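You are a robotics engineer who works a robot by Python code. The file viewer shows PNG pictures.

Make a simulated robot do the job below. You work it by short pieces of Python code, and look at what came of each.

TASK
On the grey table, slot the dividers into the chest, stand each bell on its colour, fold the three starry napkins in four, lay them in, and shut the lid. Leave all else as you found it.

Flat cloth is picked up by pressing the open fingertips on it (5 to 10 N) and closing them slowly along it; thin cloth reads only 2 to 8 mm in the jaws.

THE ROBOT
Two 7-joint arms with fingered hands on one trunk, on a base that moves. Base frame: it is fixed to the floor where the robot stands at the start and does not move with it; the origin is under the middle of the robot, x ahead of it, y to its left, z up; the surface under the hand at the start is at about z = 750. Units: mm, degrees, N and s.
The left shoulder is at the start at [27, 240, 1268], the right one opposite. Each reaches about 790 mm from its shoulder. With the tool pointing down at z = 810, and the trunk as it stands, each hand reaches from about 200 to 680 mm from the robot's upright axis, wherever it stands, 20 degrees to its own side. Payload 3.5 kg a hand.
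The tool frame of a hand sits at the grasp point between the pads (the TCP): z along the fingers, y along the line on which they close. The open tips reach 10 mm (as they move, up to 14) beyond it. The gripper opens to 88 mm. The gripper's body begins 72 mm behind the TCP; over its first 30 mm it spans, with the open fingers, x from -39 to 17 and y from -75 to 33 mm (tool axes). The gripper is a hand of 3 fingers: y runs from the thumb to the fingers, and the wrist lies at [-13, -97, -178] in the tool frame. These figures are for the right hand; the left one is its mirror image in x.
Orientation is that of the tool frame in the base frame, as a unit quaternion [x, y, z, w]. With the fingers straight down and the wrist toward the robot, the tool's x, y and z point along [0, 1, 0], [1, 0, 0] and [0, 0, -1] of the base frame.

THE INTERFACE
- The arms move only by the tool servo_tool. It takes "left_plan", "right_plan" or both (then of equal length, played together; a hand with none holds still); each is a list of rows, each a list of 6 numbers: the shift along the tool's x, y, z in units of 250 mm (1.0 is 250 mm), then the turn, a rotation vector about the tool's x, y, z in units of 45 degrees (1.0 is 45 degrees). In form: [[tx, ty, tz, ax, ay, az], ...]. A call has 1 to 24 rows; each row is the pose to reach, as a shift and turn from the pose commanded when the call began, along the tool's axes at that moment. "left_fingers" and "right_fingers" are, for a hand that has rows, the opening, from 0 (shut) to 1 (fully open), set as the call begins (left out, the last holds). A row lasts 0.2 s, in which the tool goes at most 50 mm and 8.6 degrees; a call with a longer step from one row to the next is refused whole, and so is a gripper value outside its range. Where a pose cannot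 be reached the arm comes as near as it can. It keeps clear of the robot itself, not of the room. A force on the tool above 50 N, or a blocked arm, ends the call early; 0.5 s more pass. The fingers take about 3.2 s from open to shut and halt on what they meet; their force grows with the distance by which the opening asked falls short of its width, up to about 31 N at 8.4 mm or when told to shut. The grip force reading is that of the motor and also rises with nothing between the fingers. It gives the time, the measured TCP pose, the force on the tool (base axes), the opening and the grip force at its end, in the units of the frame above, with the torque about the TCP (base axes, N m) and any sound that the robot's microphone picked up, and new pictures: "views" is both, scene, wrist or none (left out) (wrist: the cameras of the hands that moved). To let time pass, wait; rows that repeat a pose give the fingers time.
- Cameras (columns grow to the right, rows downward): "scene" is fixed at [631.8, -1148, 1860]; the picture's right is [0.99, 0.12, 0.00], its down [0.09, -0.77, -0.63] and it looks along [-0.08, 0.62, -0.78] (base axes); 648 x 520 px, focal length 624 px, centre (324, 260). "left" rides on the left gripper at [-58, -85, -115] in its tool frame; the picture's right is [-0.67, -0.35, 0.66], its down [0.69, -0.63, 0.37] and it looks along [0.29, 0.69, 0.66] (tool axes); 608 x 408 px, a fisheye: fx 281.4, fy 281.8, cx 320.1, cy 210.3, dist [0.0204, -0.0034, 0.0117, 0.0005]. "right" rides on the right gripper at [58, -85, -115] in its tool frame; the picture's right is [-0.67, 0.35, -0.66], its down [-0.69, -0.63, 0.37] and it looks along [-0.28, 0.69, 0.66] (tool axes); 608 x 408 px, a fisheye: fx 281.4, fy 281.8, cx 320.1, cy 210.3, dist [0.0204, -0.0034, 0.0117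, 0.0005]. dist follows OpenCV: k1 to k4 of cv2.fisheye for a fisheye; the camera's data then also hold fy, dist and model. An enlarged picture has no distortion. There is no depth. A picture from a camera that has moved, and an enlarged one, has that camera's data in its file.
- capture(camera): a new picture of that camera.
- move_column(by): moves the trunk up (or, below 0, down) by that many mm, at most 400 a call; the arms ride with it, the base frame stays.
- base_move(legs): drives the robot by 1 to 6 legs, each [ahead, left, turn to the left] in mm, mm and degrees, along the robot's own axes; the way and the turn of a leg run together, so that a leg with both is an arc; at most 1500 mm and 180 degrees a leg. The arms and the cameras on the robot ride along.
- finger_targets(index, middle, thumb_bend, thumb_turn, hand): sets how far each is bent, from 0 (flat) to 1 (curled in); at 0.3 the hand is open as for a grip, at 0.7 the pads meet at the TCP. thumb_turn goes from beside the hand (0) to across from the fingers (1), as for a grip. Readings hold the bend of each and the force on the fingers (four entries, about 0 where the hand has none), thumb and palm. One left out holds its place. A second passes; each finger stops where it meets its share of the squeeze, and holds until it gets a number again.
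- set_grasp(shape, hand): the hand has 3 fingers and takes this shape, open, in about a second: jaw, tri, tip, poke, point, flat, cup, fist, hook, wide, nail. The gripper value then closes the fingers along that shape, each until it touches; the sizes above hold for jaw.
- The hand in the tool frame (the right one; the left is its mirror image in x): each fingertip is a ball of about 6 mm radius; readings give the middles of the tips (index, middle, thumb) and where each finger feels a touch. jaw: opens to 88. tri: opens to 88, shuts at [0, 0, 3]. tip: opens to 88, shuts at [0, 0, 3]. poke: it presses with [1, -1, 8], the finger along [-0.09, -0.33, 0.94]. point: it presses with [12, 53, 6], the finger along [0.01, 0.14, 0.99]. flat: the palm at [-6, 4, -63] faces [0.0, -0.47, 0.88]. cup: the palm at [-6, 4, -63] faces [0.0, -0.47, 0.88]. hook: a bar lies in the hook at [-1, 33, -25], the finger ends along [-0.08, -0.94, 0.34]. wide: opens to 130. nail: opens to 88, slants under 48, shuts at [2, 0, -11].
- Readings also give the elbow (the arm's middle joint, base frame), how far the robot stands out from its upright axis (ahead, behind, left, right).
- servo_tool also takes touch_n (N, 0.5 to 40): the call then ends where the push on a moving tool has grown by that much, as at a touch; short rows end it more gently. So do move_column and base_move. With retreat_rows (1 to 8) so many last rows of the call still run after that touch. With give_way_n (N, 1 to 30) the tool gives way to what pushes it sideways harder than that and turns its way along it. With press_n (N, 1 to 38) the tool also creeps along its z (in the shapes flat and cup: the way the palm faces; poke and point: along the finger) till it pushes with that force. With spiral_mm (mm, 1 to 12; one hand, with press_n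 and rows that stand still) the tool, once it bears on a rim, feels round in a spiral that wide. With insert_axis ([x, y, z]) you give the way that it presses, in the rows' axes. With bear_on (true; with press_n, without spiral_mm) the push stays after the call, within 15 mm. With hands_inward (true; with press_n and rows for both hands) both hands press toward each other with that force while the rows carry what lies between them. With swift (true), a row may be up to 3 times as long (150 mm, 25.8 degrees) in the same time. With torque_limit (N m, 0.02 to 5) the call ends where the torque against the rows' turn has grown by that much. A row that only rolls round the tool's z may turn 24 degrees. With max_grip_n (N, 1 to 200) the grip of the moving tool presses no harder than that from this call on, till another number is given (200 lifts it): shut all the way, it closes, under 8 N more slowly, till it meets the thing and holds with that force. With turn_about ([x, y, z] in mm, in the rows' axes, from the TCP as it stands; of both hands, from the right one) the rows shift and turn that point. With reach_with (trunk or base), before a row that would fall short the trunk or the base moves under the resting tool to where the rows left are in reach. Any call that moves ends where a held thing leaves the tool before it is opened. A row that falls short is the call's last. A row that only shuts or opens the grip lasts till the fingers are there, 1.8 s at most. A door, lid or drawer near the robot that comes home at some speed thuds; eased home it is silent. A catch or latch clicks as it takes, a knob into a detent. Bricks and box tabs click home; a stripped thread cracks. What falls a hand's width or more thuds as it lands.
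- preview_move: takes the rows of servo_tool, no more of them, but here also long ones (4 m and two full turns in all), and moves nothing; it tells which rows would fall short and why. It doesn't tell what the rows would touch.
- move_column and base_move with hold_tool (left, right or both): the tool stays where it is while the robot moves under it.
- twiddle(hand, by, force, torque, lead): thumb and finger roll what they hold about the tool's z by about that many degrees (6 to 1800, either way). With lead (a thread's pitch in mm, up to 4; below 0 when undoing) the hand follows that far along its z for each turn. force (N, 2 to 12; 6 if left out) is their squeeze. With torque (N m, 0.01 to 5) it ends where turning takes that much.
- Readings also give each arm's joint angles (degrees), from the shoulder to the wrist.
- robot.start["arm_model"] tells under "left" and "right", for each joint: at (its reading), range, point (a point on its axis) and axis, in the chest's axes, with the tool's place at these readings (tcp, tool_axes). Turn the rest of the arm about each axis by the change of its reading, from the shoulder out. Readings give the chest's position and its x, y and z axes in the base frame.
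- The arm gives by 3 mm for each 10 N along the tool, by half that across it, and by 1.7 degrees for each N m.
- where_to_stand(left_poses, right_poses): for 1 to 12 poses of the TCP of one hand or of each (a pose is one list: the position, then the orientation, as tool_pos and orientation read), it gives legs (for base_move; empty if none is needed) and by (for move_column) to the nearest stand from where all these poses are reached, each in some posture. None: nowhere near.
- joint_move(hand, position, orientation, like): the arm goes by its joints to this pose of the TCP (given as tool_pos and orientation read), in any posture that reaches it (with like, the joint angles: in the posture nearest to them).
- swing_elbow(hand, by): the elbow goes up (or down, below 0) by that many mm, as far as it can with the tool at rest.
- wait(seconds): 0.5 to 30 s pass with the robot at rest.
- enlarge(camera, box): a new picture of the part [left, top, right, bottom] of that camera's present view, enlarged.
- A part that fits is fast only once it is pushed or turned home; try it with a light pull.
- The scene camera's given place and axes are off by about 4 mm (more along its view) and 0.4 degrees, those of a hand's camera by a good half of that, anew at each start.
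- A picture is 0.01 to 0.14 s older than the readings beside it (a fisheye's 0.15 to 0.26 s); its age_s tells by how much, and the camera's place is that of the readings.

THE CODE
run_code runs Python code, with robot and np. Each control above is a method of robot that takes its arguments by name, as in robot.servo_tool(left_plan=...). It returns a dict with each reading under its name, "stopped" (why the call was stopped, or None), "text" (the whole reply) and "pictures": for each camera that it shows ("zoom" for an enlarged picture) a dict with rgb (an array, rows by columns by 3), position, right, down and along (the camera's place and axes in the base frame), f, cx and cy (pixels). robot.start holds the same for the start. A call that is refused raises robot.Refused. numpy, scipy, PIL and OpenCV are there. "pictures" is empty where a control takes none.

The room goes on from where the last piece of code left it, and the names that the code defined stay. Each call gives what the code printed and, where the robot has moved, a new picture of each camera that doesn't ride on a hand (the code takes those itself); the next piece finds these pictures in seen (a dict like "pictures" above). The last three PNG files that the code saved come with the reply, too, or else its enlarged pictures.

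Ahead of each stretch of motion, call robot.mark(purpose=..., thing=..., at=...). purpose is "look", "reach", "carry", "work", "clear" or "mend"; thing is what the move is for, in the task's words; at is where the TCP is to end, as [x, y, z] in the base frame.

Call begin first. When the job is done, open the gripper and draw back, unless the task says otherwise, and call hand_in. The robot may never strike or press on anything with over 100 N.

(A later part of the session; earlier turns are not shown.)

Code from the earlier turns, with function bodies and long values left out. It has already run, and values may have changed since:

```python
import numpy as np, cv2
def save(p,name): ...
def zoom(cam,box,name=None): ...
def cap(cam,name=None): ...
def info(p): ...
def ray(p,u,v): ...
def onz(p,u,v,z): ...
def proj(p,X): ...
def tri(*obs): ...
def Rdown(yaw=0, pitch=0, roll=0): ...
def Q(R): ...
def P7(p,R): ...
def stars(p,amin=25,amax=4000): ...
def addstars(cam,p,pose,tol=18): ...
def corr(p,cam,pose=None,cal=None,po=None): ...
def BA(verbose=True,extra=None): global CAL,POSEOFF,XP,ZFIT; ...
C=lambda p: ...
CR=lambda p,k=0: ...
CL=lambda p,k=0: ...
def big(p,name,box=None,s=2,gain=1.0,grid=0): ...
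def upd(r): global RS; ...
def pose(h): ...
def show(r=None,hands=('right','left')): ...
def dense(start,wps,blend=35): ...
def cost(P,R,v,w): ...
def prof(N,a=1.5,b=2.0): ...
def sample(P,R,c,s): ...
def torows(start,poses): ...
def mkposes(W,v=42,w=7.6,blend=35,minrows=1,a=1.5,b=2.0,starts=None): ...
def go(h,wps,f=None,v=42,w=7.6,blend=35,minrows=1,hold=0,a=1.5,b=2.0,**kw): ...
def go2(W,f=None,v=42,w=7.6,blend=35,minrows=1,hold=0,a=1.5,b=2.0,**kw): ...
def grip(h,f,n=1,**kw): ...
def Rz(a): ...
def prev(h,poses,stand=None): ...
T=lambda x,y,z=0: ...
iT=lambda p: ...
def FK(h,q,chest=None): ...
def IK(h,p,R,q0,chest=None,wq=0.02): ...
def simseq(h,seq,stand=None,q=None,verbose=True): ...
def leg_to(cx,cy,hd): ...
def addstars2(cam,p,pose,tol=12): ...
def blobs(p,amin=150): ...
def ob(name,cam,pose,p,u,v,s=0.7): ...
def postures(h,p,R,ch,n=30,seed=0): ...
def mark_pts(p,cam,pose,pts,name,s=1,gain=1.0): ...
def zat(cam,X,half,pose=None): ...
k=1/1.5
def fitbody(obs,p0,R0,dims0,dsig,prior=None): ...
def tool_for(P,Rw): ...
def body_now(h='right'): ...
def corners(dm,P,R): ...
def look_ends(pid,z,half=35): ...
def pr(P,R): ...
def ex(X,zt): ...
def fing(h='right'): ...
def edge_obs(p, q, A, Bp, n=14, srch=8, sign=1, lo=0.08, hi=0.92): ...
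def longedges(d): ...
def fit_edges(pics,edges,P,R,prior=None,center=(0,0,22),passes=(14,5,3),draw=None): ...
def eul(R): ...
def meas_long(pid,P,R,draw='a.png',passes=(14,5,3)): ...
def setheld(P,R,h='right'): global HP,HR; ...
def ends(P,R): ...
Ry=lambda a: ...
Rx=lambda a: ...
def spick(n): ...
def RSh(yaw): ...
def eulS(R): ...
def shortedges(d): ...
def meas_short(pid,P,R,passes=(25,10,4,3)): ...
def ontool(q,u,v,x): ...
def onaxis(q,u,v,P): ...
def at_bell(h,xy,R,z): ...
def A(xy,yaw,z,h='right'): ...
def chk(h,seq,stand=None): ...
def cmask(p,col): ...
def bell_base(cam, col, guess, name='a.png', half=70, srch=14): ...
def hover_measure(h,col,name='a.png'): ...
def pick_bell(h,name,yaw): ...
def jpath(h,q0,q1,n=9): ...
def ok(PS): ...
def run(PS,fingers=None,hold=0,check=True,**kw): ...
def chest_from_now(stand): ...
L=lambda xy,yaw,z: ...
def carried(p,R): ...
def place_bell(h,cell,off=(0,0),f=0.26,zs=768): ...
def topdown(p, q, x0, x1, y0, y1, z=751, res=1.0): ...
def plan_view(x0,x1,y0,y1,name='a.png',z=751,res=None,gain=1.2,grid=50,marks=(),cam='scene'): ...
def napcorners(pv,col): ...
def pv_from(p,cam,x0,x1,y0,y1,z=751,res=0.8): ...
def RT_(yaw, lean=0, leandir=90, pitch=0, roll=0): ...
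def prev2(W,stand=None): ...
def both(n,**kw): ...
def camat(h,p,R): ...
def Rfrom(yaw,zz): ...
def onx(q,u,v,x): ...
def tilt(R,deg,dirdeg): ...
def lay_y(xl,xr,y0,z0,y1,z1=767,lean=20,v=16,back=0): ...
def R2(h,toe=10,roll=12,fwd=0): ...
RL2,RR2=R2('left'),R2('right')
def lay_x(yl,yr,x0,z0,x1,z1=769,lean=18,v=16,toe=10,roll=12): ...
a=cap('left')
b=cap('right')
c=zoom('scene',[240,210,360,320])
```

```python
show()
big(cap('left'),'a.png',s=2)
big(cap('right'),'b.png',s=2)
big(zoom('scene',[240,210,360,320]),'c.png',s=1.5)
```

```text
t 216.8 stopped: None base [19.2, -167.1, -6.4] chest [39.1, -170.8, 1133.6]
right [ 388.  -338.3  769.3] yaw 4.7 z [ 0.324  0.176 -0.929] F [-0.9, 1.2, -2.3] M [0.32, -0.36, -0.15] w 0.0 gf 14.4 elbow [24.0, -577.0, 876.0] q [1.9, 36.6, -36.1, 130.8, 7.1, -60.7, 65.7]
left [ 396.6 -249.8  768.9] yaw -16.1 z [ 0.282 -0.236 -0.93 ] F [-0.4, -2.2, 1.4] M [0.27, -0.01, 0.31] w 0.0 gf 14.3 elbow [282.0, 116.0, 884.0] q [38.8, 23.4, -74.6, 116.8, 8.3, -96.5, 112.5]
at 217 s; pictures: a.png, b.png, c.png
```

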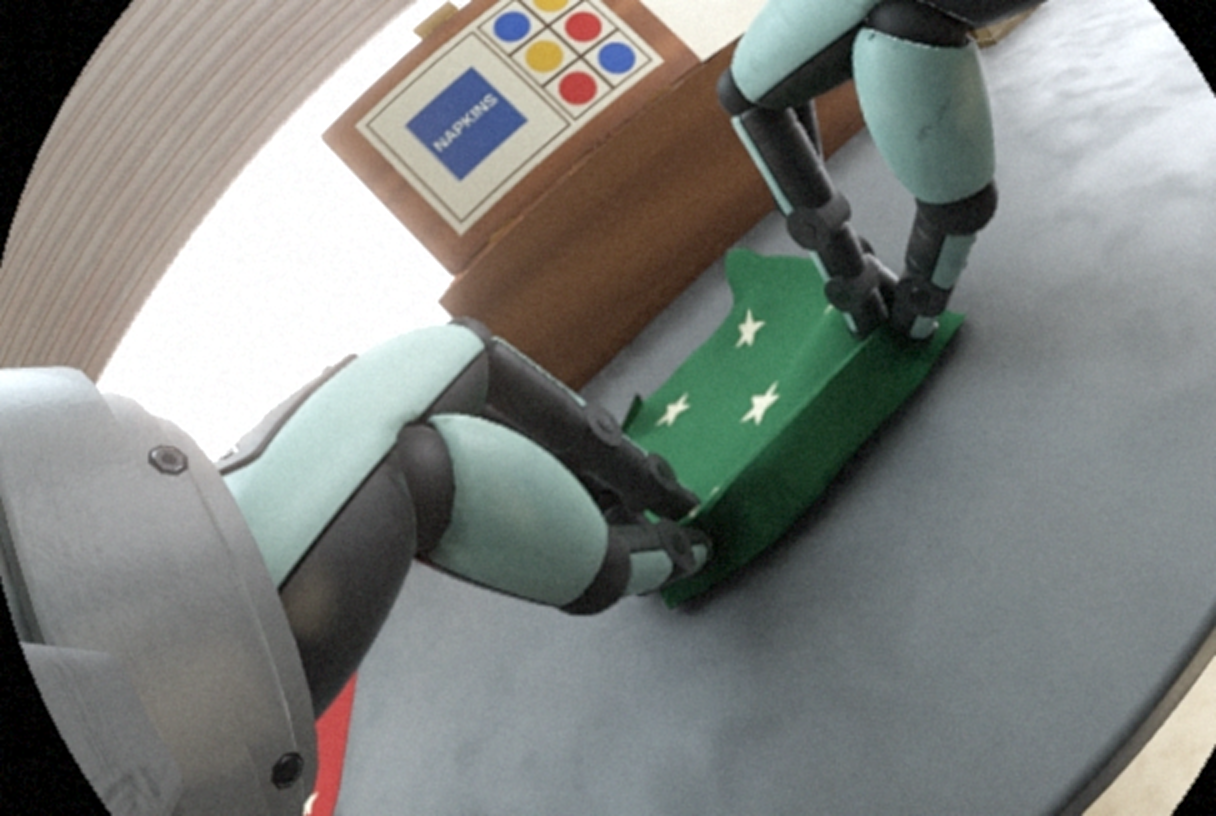

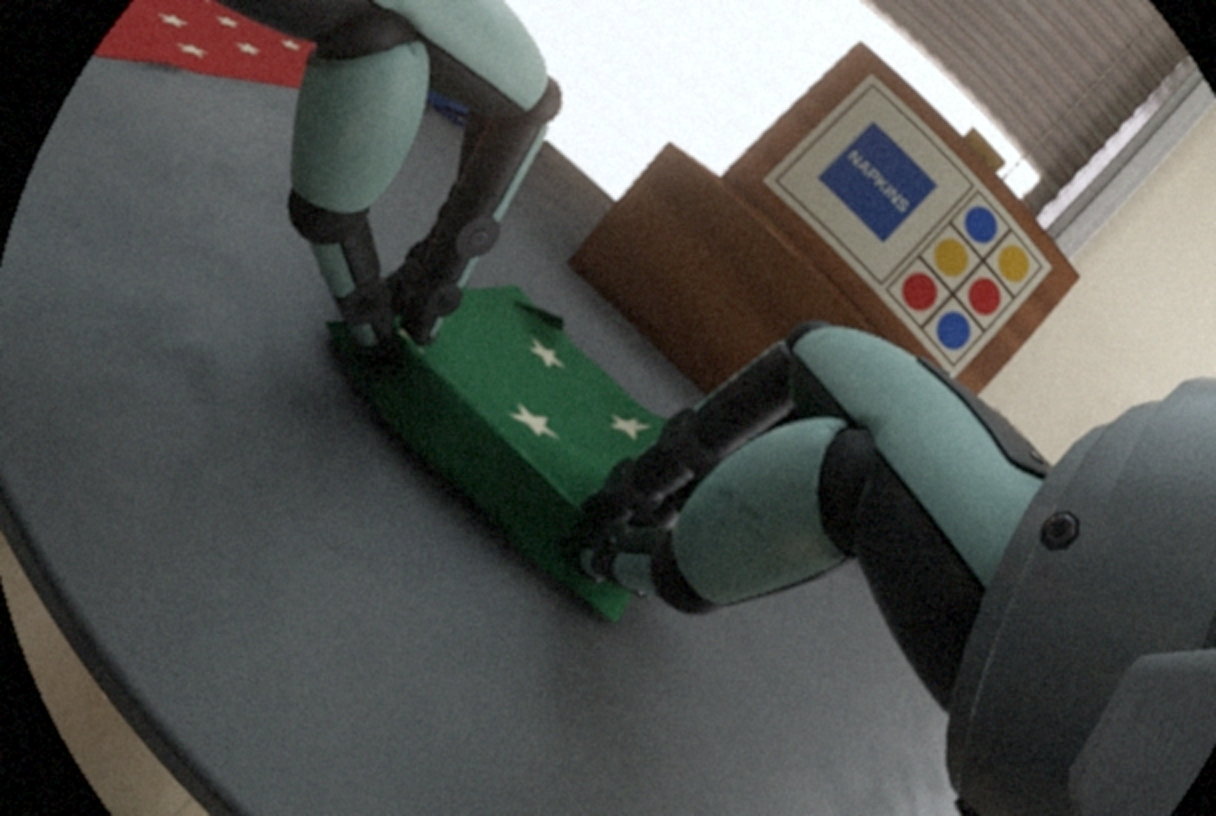

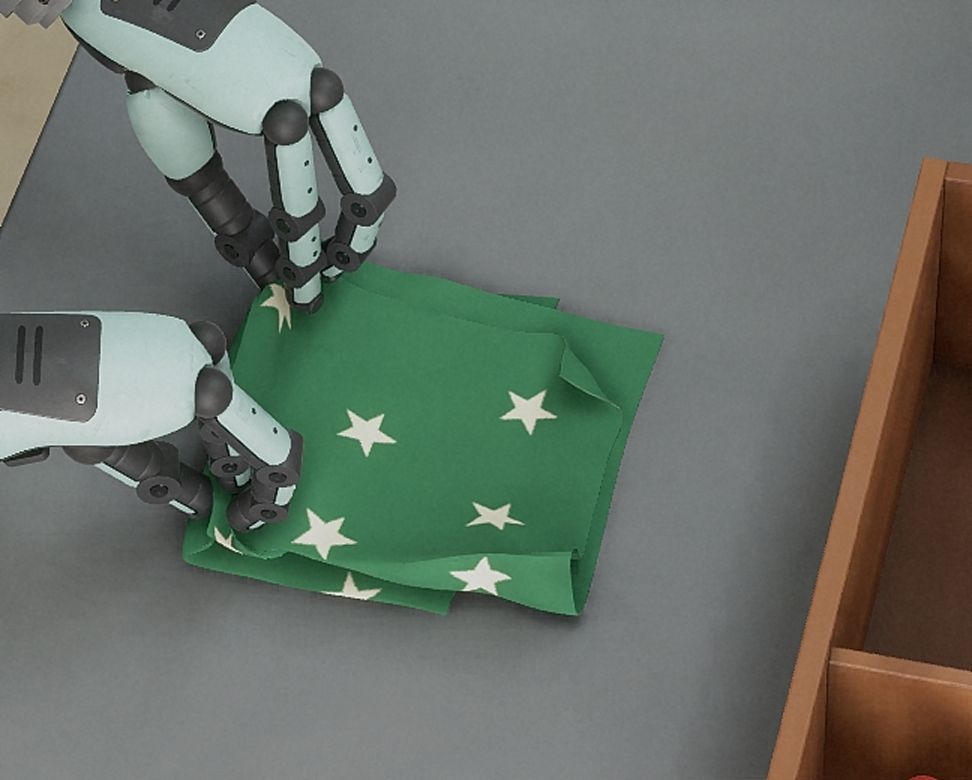

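```python
robot.mark(purpose='work',thing='green napkin',at=T(392,-253,765).tolist())
r=go2({h:[(T(392,y,765),R2(h,10,12,22))] for h,y in (('left',-209),('right',-297.5))},v=9,hold=2)
show()
big(cap('left'),'a.png',s=2)
big(cap('right'),'b.png',s=2)
big(zoom('scene',[225,210,345,320]),'c.png',s=1.5)
```

```text
t 218.2 stopped: None base [19.2, -167.1, -6.4] chest [38.7, -170.6, 1133.7]
right [ 360.  -335.5  765.3] yaw 4.9 z [ 0.384  0.17  -0.907] F [0.9, 0.7, 2.0] M [0.62, -0.22, 0.08] w 0.0 gf 14.0 elbow [-16.0, -571.0, 879.0] q [-5.5, 36.1, -37.3, 132.6, -4.8, -53.8, 65.6]
left [ 369.1 -246.9  765.5] yaw -16.5 z [ 0.337 -0.241 -0.91 ] F [0.1, -2.6, 1.8] M [0.31, 0.11, 0.17] w 0.0 gf 14.2 elbow [261.0, 118.0, 871.0] q [34.8, 22.5, -78.3, 118.4, 0.4, -98.9, 114.2]
at 218 s; pictures: scene, a.png, b.png, c.png
```

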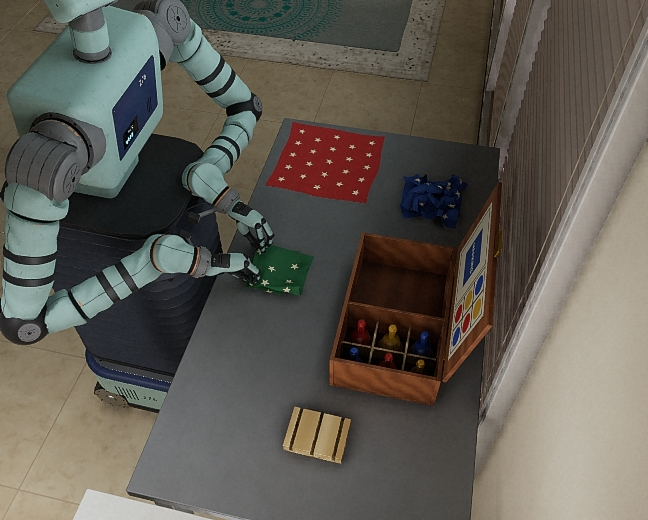

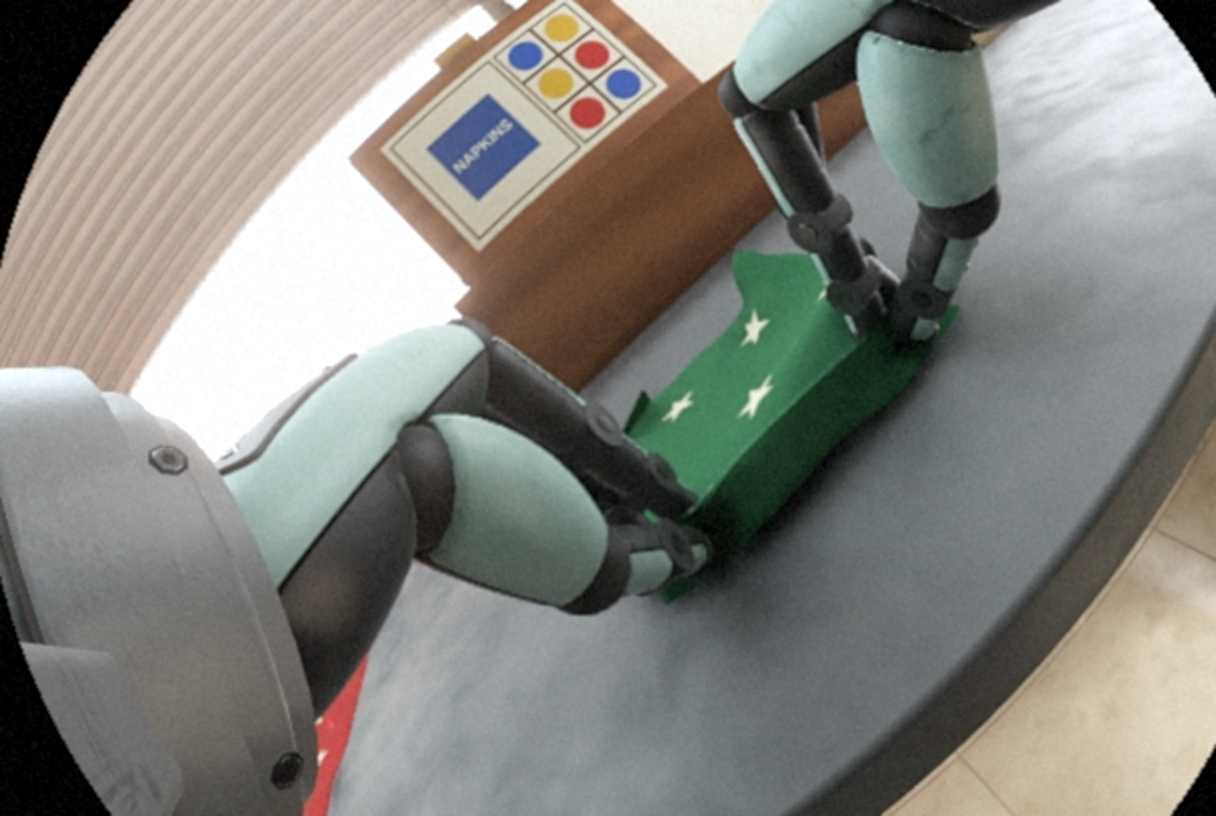

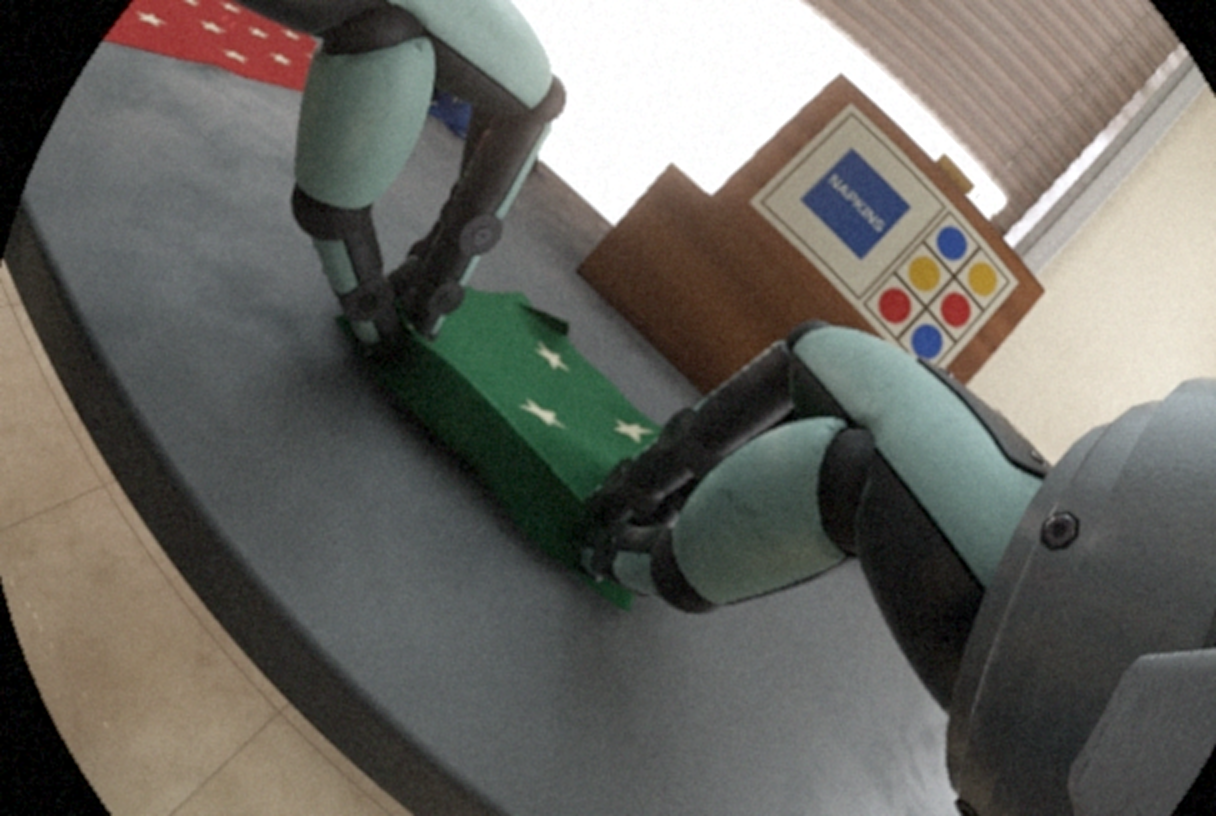

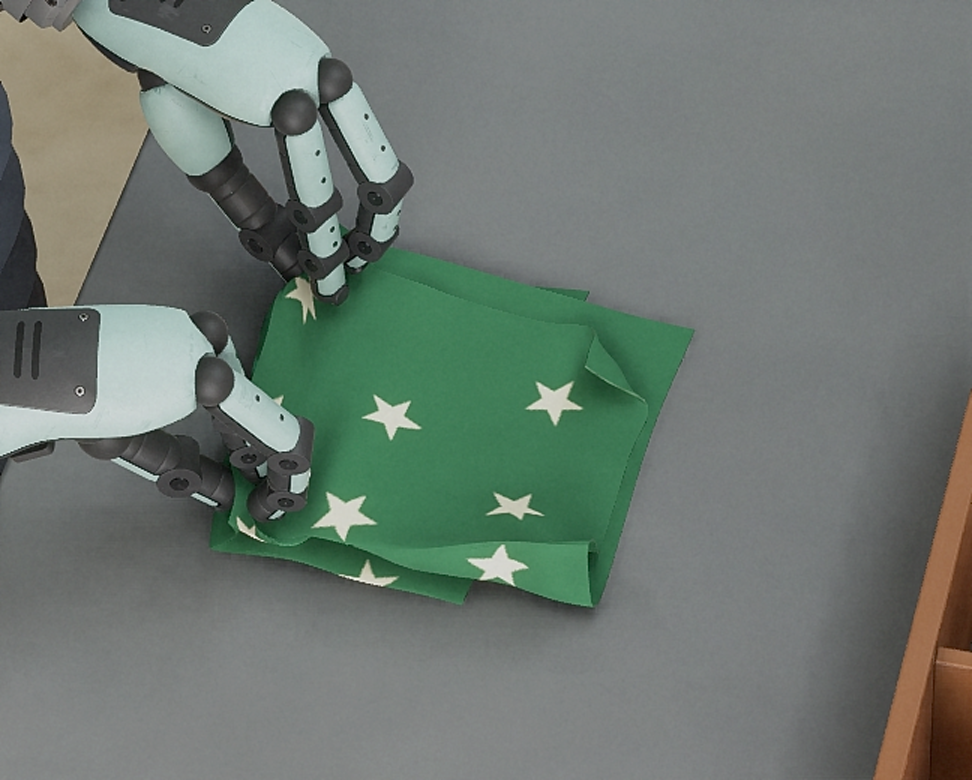

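```python
pv=plan_view(320,620,-20,280,'a.png')
pv2=plan_view(350,560,-360,-150,'b.png',z=755,grid=25)
big(zoom('scene',[240,240,320,305]),'c.png',s=1.5)
```

```text
at 218 s; pictures: a.png, b.png, c.png
```

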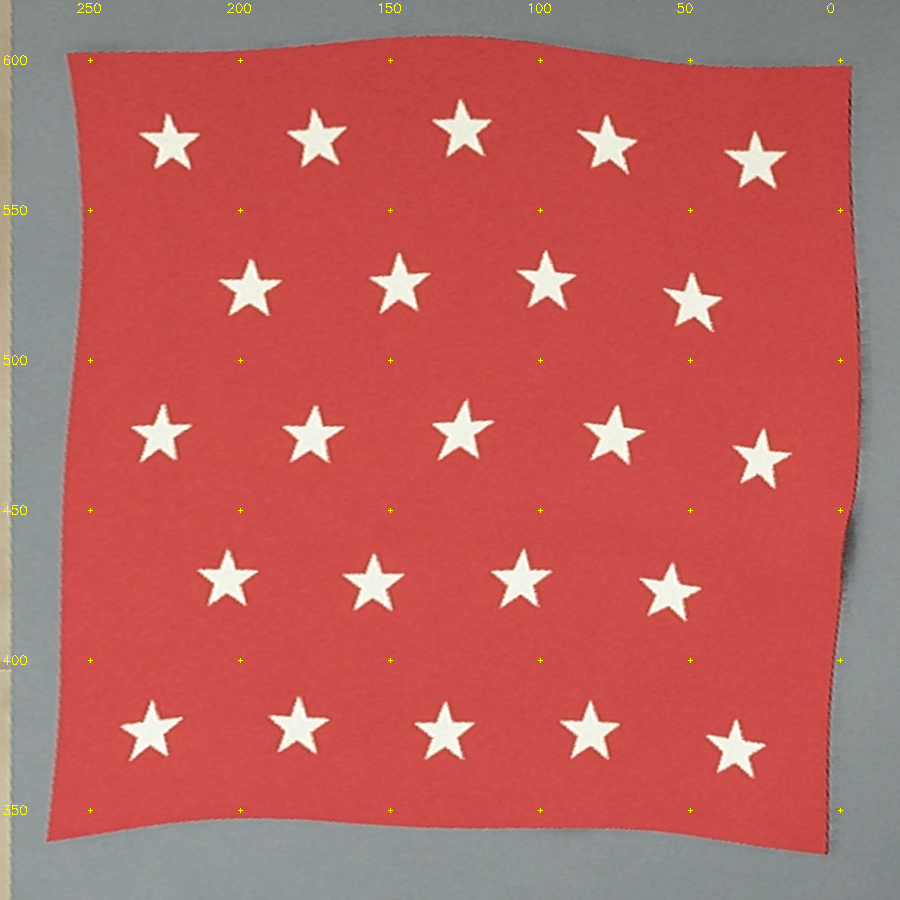

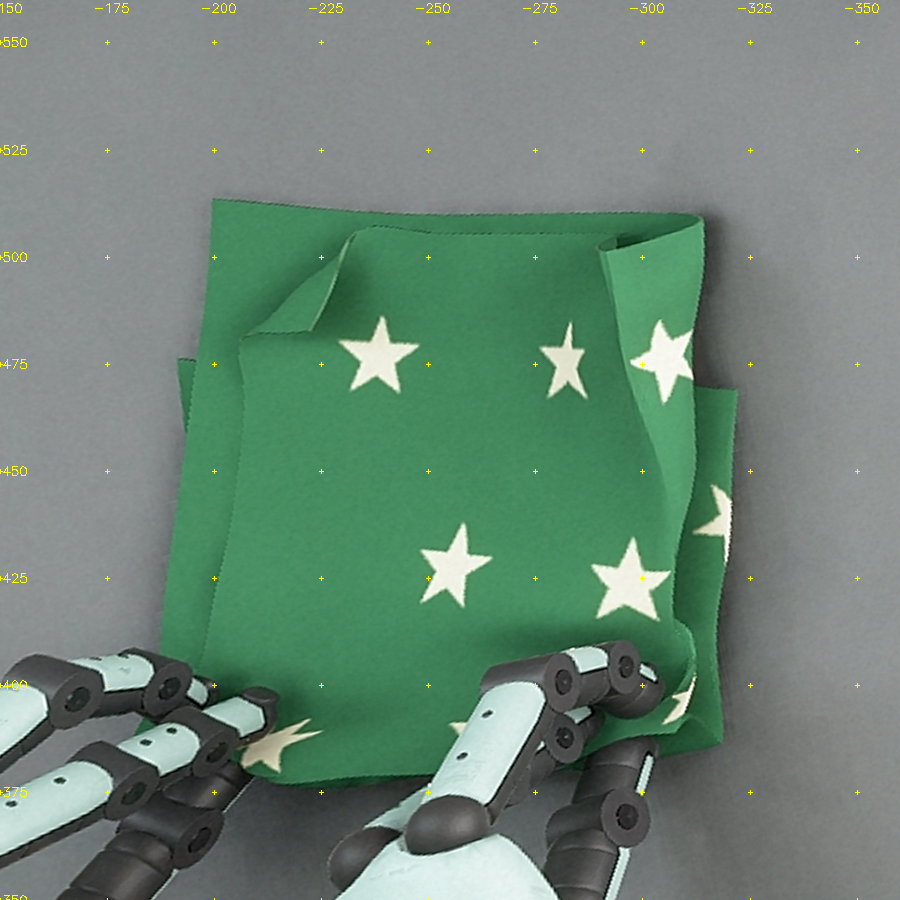

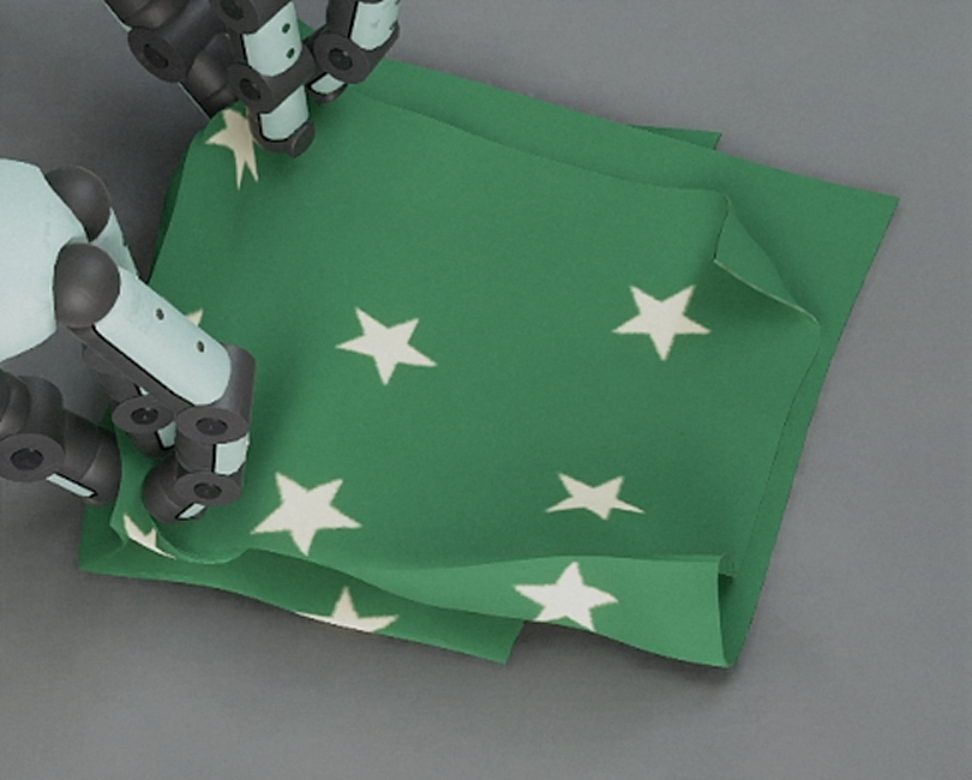

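```python
pl=zoom('left',[290,130,500,320]); pr=zoom('right',[150,130,360,320])
big(pl,'a.png',s=1.5,gain=2.0,grid=50); big(pr,'b.png',s=1.5,gain=2.6,grid=50)
print(pl['rgb'].shape)
for h in ('left','right'): print(fing(h))
print(iT(np.array(pl['position'])),iT(np.array(pr['position'])))
```

```text
(608, 608, 3)
218.2 [[-5.4, 3.9, 4.6], [8.2, 4.4, 2.2], [-1.8, -7.6, 2.8]] [0.0, 0.0, 0.0, 0.1, 0.0, 0.0] [[-2.0, 6.9, 1.7], [6.0, 5.7, 3.7], [1.0, -3.8, 3.2]] 14.2
None
218.2 [[6.2, 2.6, 3.5], [-8.4, 7.1, 2.2], [-0.5, -7.7, 3.2]] [0.1, 0.1, 0.1, 0.1, 0.0, 0.0] [[2.7, 6.8, 2.5], [-7.2, 5.3, 2.4], [-2.0, -4.0, 3.1]] 14.0
None
[ 259.323 -226.76   844.7  ] [ 259.23  -278.731  843.1  ]
at 218 s; pictures: a.png, b.png
```

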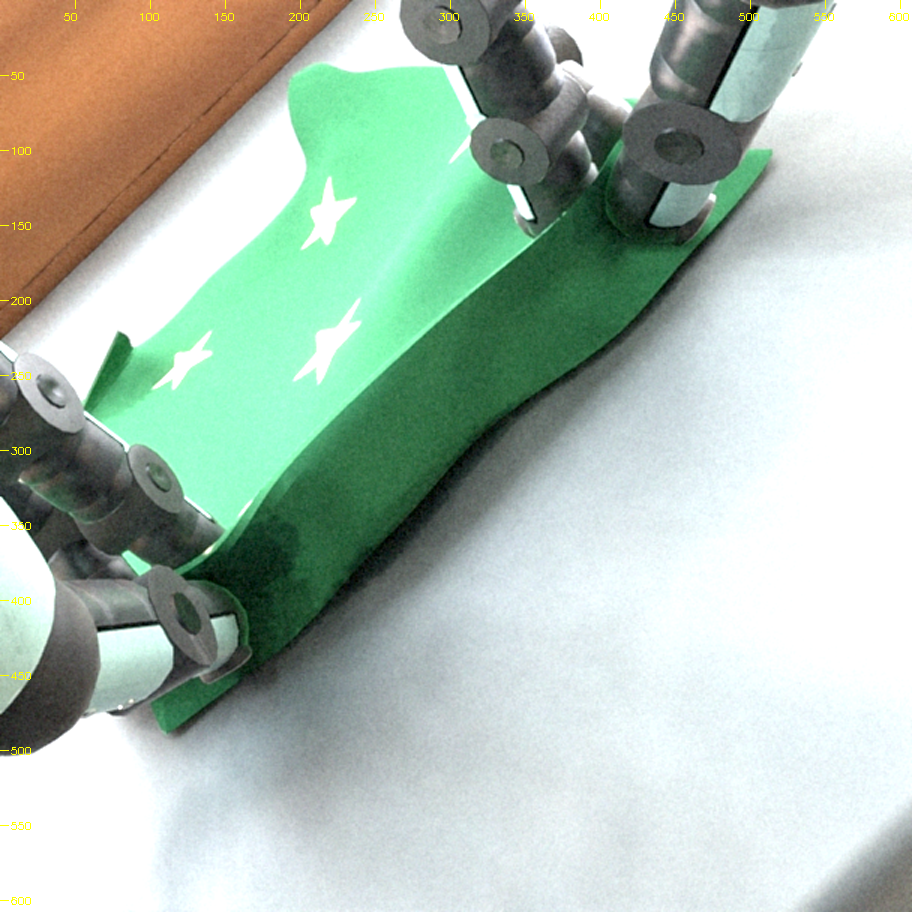

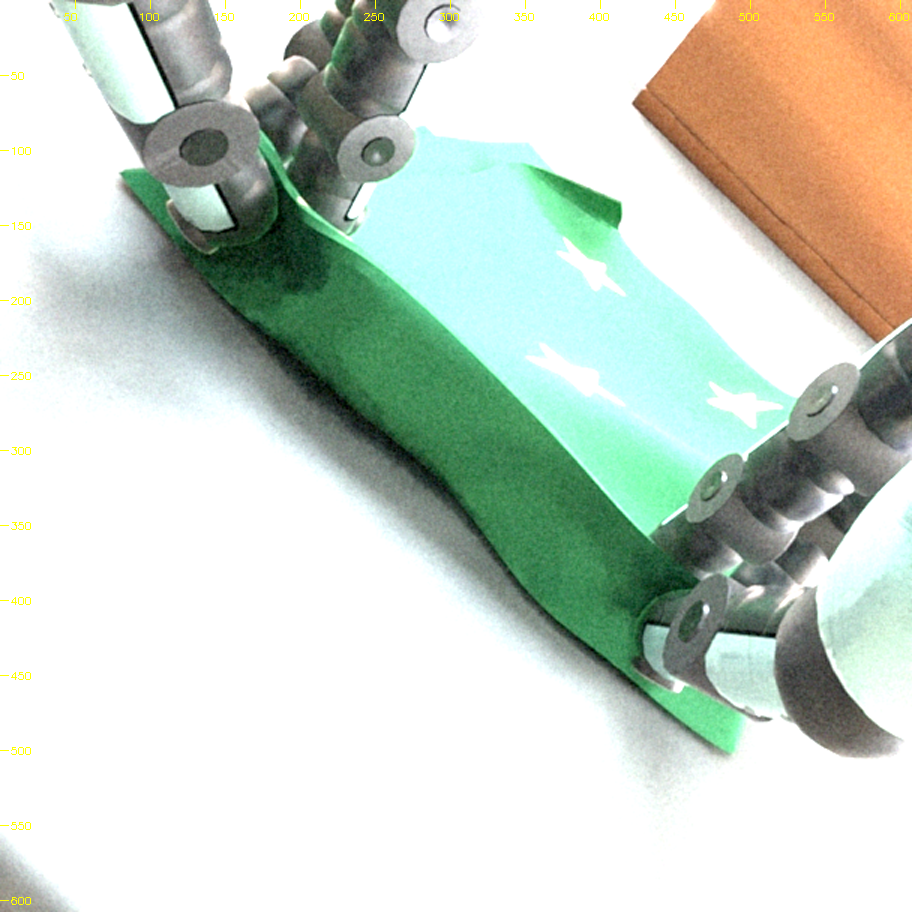

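```python
ql=corr(pl,'left'); qr=corr(pr,'right')
for (u,v) in [(172,733),(270,672),(350,578),(480,430),(620,335),(700,240),(772,152)]: print('foot L',iT(onz(ql,u*k,v*k,752)).round())
for (u,v) in [(120,175),(215,290),(350,410),(460,510),(530,600),(640,690),(735,753)]: print('foot R',iT(onz(qr,u*k,v*k,752)).round())
for (u,v) in [(220,550),(290,460),(400,355),(540,237)]:
    print('ridge L',[ (iT(onz(ql,u*k,v*k,z)).round()) for z in (765,770,775,780)])
for (u,v) in [(350,245),(440,315),(540,410),(650,540)]:
    print('ridge R',[ (iT(onz(qr,u*k,v*k,z)).round()) for z in (765,770,775,780)])
# stars by triangulation
ps=zoom('scene',[240,240,320,305]); qs=corr(ps,'scene')
for n,a,b,c in [('r1a',(185,362),(592,268),(662,320)),('r1b',(327,215),(745,402),(600,498)),('r2a',(328,345),(575,373),(387,345))]:
    X=tri((ql,a[0]*k,a[1]*k),(qr,b[0]*k,b[1]*k),(qs,c[0]*k,c[1]*k)); print(n,X if isinstance(X,tuple) else iT(X).round(1))
for (u,v) in [(215,115),(183,175),(165,235),(150,280)]: print('ridge S',[ (iT(onz(qs,u*k,v*k,z)).round()) for z in (755,765,770,775,780)])
```

```text
foot L [ 384. -195.  752.]
foot L [ 379. -212.  752.]
foot L [ 381. -229.  752.]
foot L [ 385. -257.  752.]
foot L [ 379. -279.  752.]
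foot L [ 382. -297.  752.]
foot L [ 385. -315.  752.]
foot R [ 383. -195.  752.]
foot R [ 379. -217.  752.]
foot R [ 380. -242.  752.]
foot R [ 381. -263.  752.]
foot R [ 377. -279.  752.]
foot R [ 379. -299.  752.]
foot R [ 384. -316.  752.]
ridge L [array([ 389., -218.,  765.]), array([ 381., -219.,  770.]), array([ 373., -220.,  775.]), array([ 365., -220.,  780.])]
ridge L [array([ 394., -235.,  765.]), array([ 386., -234.,  770.]), array([ 377., -234.,  775.]), array([ 369., -233.,  780.])]
ridge L [array([ 394., -257.,  765.]), array([ 386., -255.,  770.]), array([ 377., -253.,  775.]), array([ 369., -252.,  780.])]
ridge L [array([ 391., -283.,  765.]), array([ 383., -279.,  770.]), array([ 374., -276.,  775.]), array([ 366., -272.,  780.])]
ridge R [array([ 390., -224.,  765.]), array([ 382., -228.,  770.]), array([ 374., -231.,  775.]), array([ 365., -234.,  780.])]
ridge R [array([ 394., -240.,  765.]), array([ 385., -242.,  770.]), array([ 376., -245.,  775.]), array([ 368., -247.,  780.])]
ridge R [array([ 394., -260.,  765.]), array([ 385., -261.,  770.]), array([ 377., -262.,  775.]), array([ 368., -264.,  780.])]
ridge R [array([ 389., -285.,  765.]), array([ 380., -285.,  770.]), array([ 372., -284.,  775.]), array([ 364., -284.,  780.])]
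r1a (array([ 450.5, -283.8,  753.1]), [0.2, 0.2, 0.0])
r1b (array([ 445.7, -329.3,  755.5]), [0.3, 0.3, 0.6])
r2a (array([ 400.5, -297.9,  756. ]), [0.5, 0.3, 0.2])
ridge S [array([ 380., -208.,  755.]), array([ 383., -216.,  765.]), array([ 385., -220.,  770.]), array([ 387., -224.,  775.]), array([ 388., -228.,  780.])]
ridge S [array([ 378., -224.,  755.]), array([ 382., -232.,  765.]), array([ 383., -236.,  770.]), array([ 385., -240.,  775.]), array([ 387., -244.,  780.])]
ridge S [array([ 379., -239.,  755.]), array([ 383., -247.,  765.]), array([ 384., -251.,  770.]), array([ 386., -254.,  775.]), array([ 388., -258.,  780.])]
ridge S [array([ 380., -250.,  755.]), array([ 383., -258.,  765.]), array([ 385., -262.,  770.]), array([ 386., -265.,  775.]), array([ 388., -269.,  780.])]
at 218 s; pictures: 584_zoom.png
```

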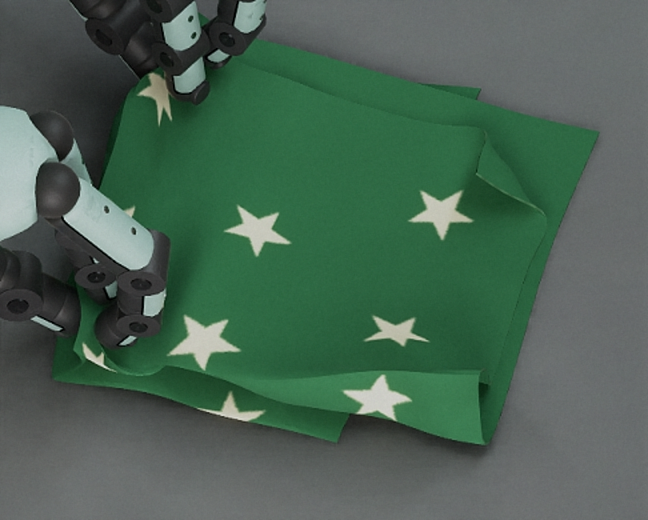

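```python
robot.mark(purpose='work',thing='green napkin',at=T(368,-253,772).tolist())
r=go2({h:[(T(386,y,781),R2(h,10,12,22),6),(T(376,y,779),R2(h,10,12,24),6),(T(368,y,773),R2(h,10,12,26))] for h,y in (('left',-209),('right',-297.5))},v=8,hold=2)
show()
pl=zoom('left',[290,130,500,320]); pr=zoom('right',[150,130,360,320])
big(pl,'a.png',s=1.5,gain=1.3,grid=50)
pv2=plan_view(330,540,-360,-150,'b.png',z=753,grid=25)
big(zoom('scene',[230,240,310,305]),'c.png',s=1.5)
```

```text
t 219.9 stopped: None base [19.2, -167.1, -6.4] chest [38.4, -170.7, 1134.0]
right [ 336.2 -333.   772.6] yaw 5.2 z [ 0.442  0.166 -0.882] F [1.2, 0.3, -0.6] M [0.42, -0.2, 0.02] w 0.0 gf 14.1 elbow [-51.0, -563.0, 886.0] q [-12.1, 35.6, -37.8, 135.1, -15.3, -48.4, 65.9]
left [ 345.2 -244.8  772.7] yaw -16.8 z [ 0.409 -0.25  -0.878] F [-2.3, -2.9, 0.7] M [0.3, -0.2, 0.41] w 0.0 gf 13.9 elbow [246.0, 119.0, 864.0] q [32.3, 21.8, -82.6, 120.0, -7.1, -102.6, 116.3]
at 220 s; pictures: scene, a.png, b.png, c.png
```

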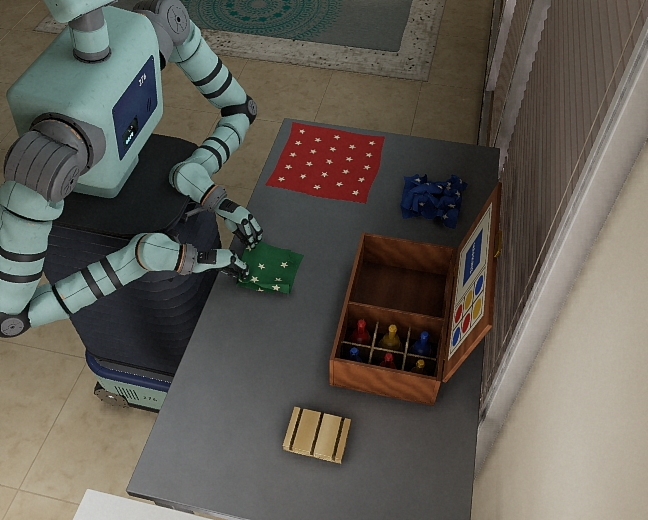

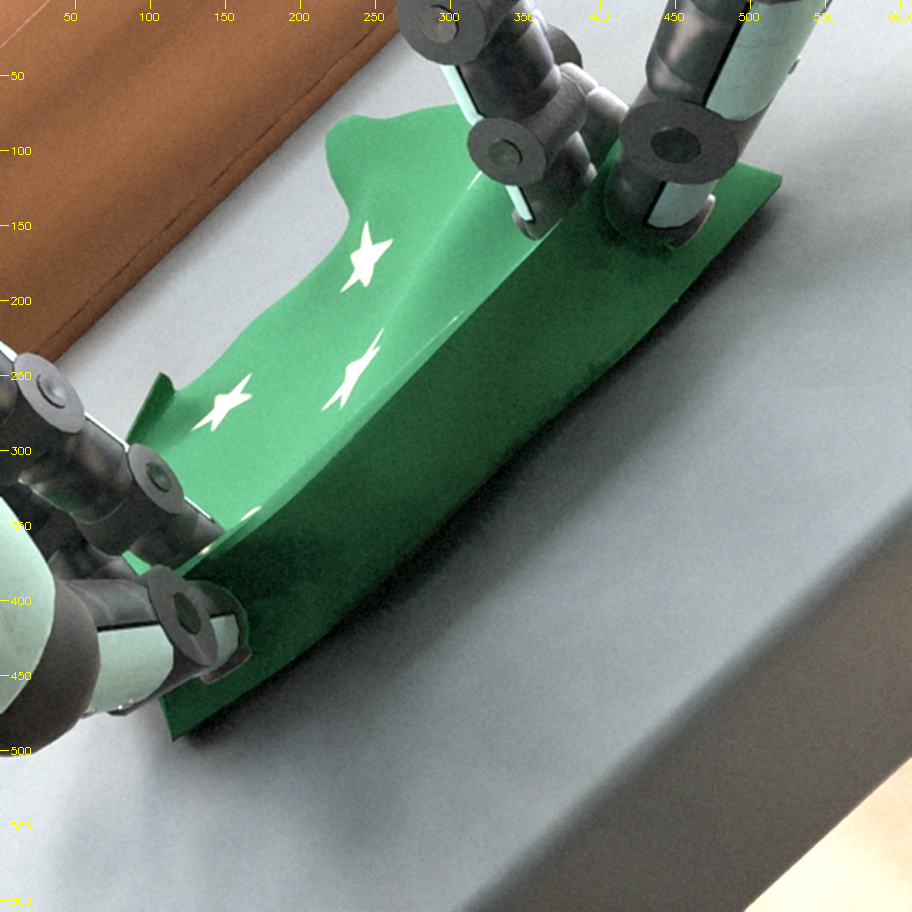

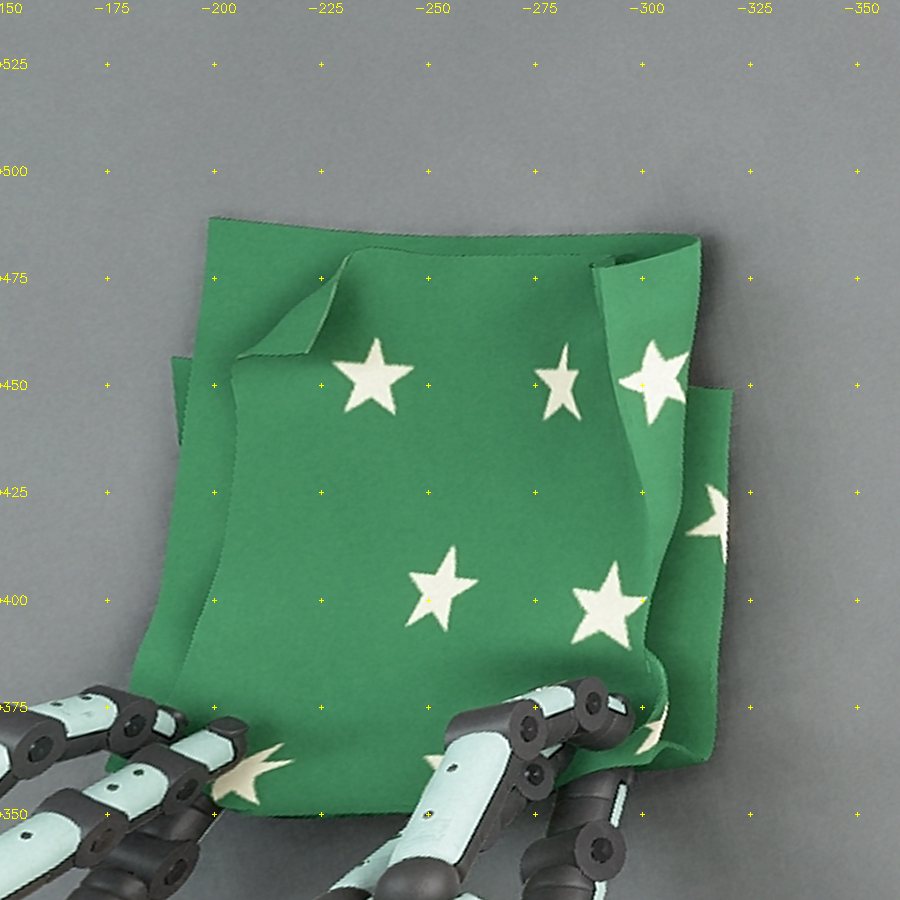

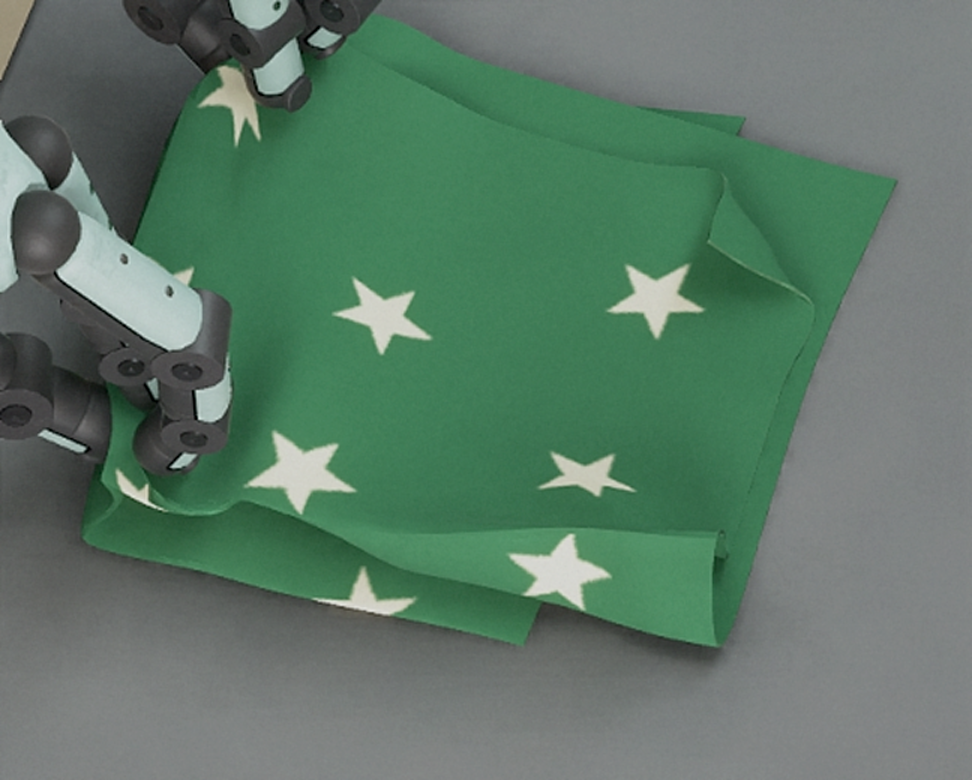

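```python
robot.mark(purpose='work',thing='green napkin',at=T(346,-253,774).tolist())
r=go2({h:[(T(346,y,774),R2(h,10,12,8))] for h,y in (('left',-209),('right',-297.5))},f={'left':0.36,'right':0.36},minrows=6,hold=2)
show()
pl=zoom('left',[250,130,480,320]); pr=zoom('right',[150,130,360,320])
big(pl,'a.png',s=1.5,gain=1.3,grid=50)
pv2=plan_view(310,520,-360,-150,'b.png',z=753,grid=25)
big(zoom('scene',[225,240,305,305]),'c.png',s=1.5)
```

```text
t 221.6 stopped: None base [19.1, -167.1, -6.4] chest [38.4, -170.8, 1134.4]
right [ 314.6 -331.1  773.8] yaw 4.2 z [ 0.161  0.191 -0.968] F [-0.3, -1.5, -1.8] M [0.43, -0.33, 0.09] w 30.8 gf 0.1 elbow [-19.0, -575.0, 883.0] q [-6.1, 37.2, -36.5, 141.3, 15.4, -73.3, 66.3]
left [ 323.7 -242.4  773.5] yaw -15.6 z [ 0.114 -0.219 -0.969] F [-0.3, -0.8, -0.2] M [0.16, -0.1, 0.3] w 31.2 gf 0.0 elbow [229.0, 112.0, 855.0] q [28.3, 19.5, -72.0, 125.4, 15.4, -107.6, 109.4]
at 222 s; pictures: scene, a.png, b.png, c.png
```

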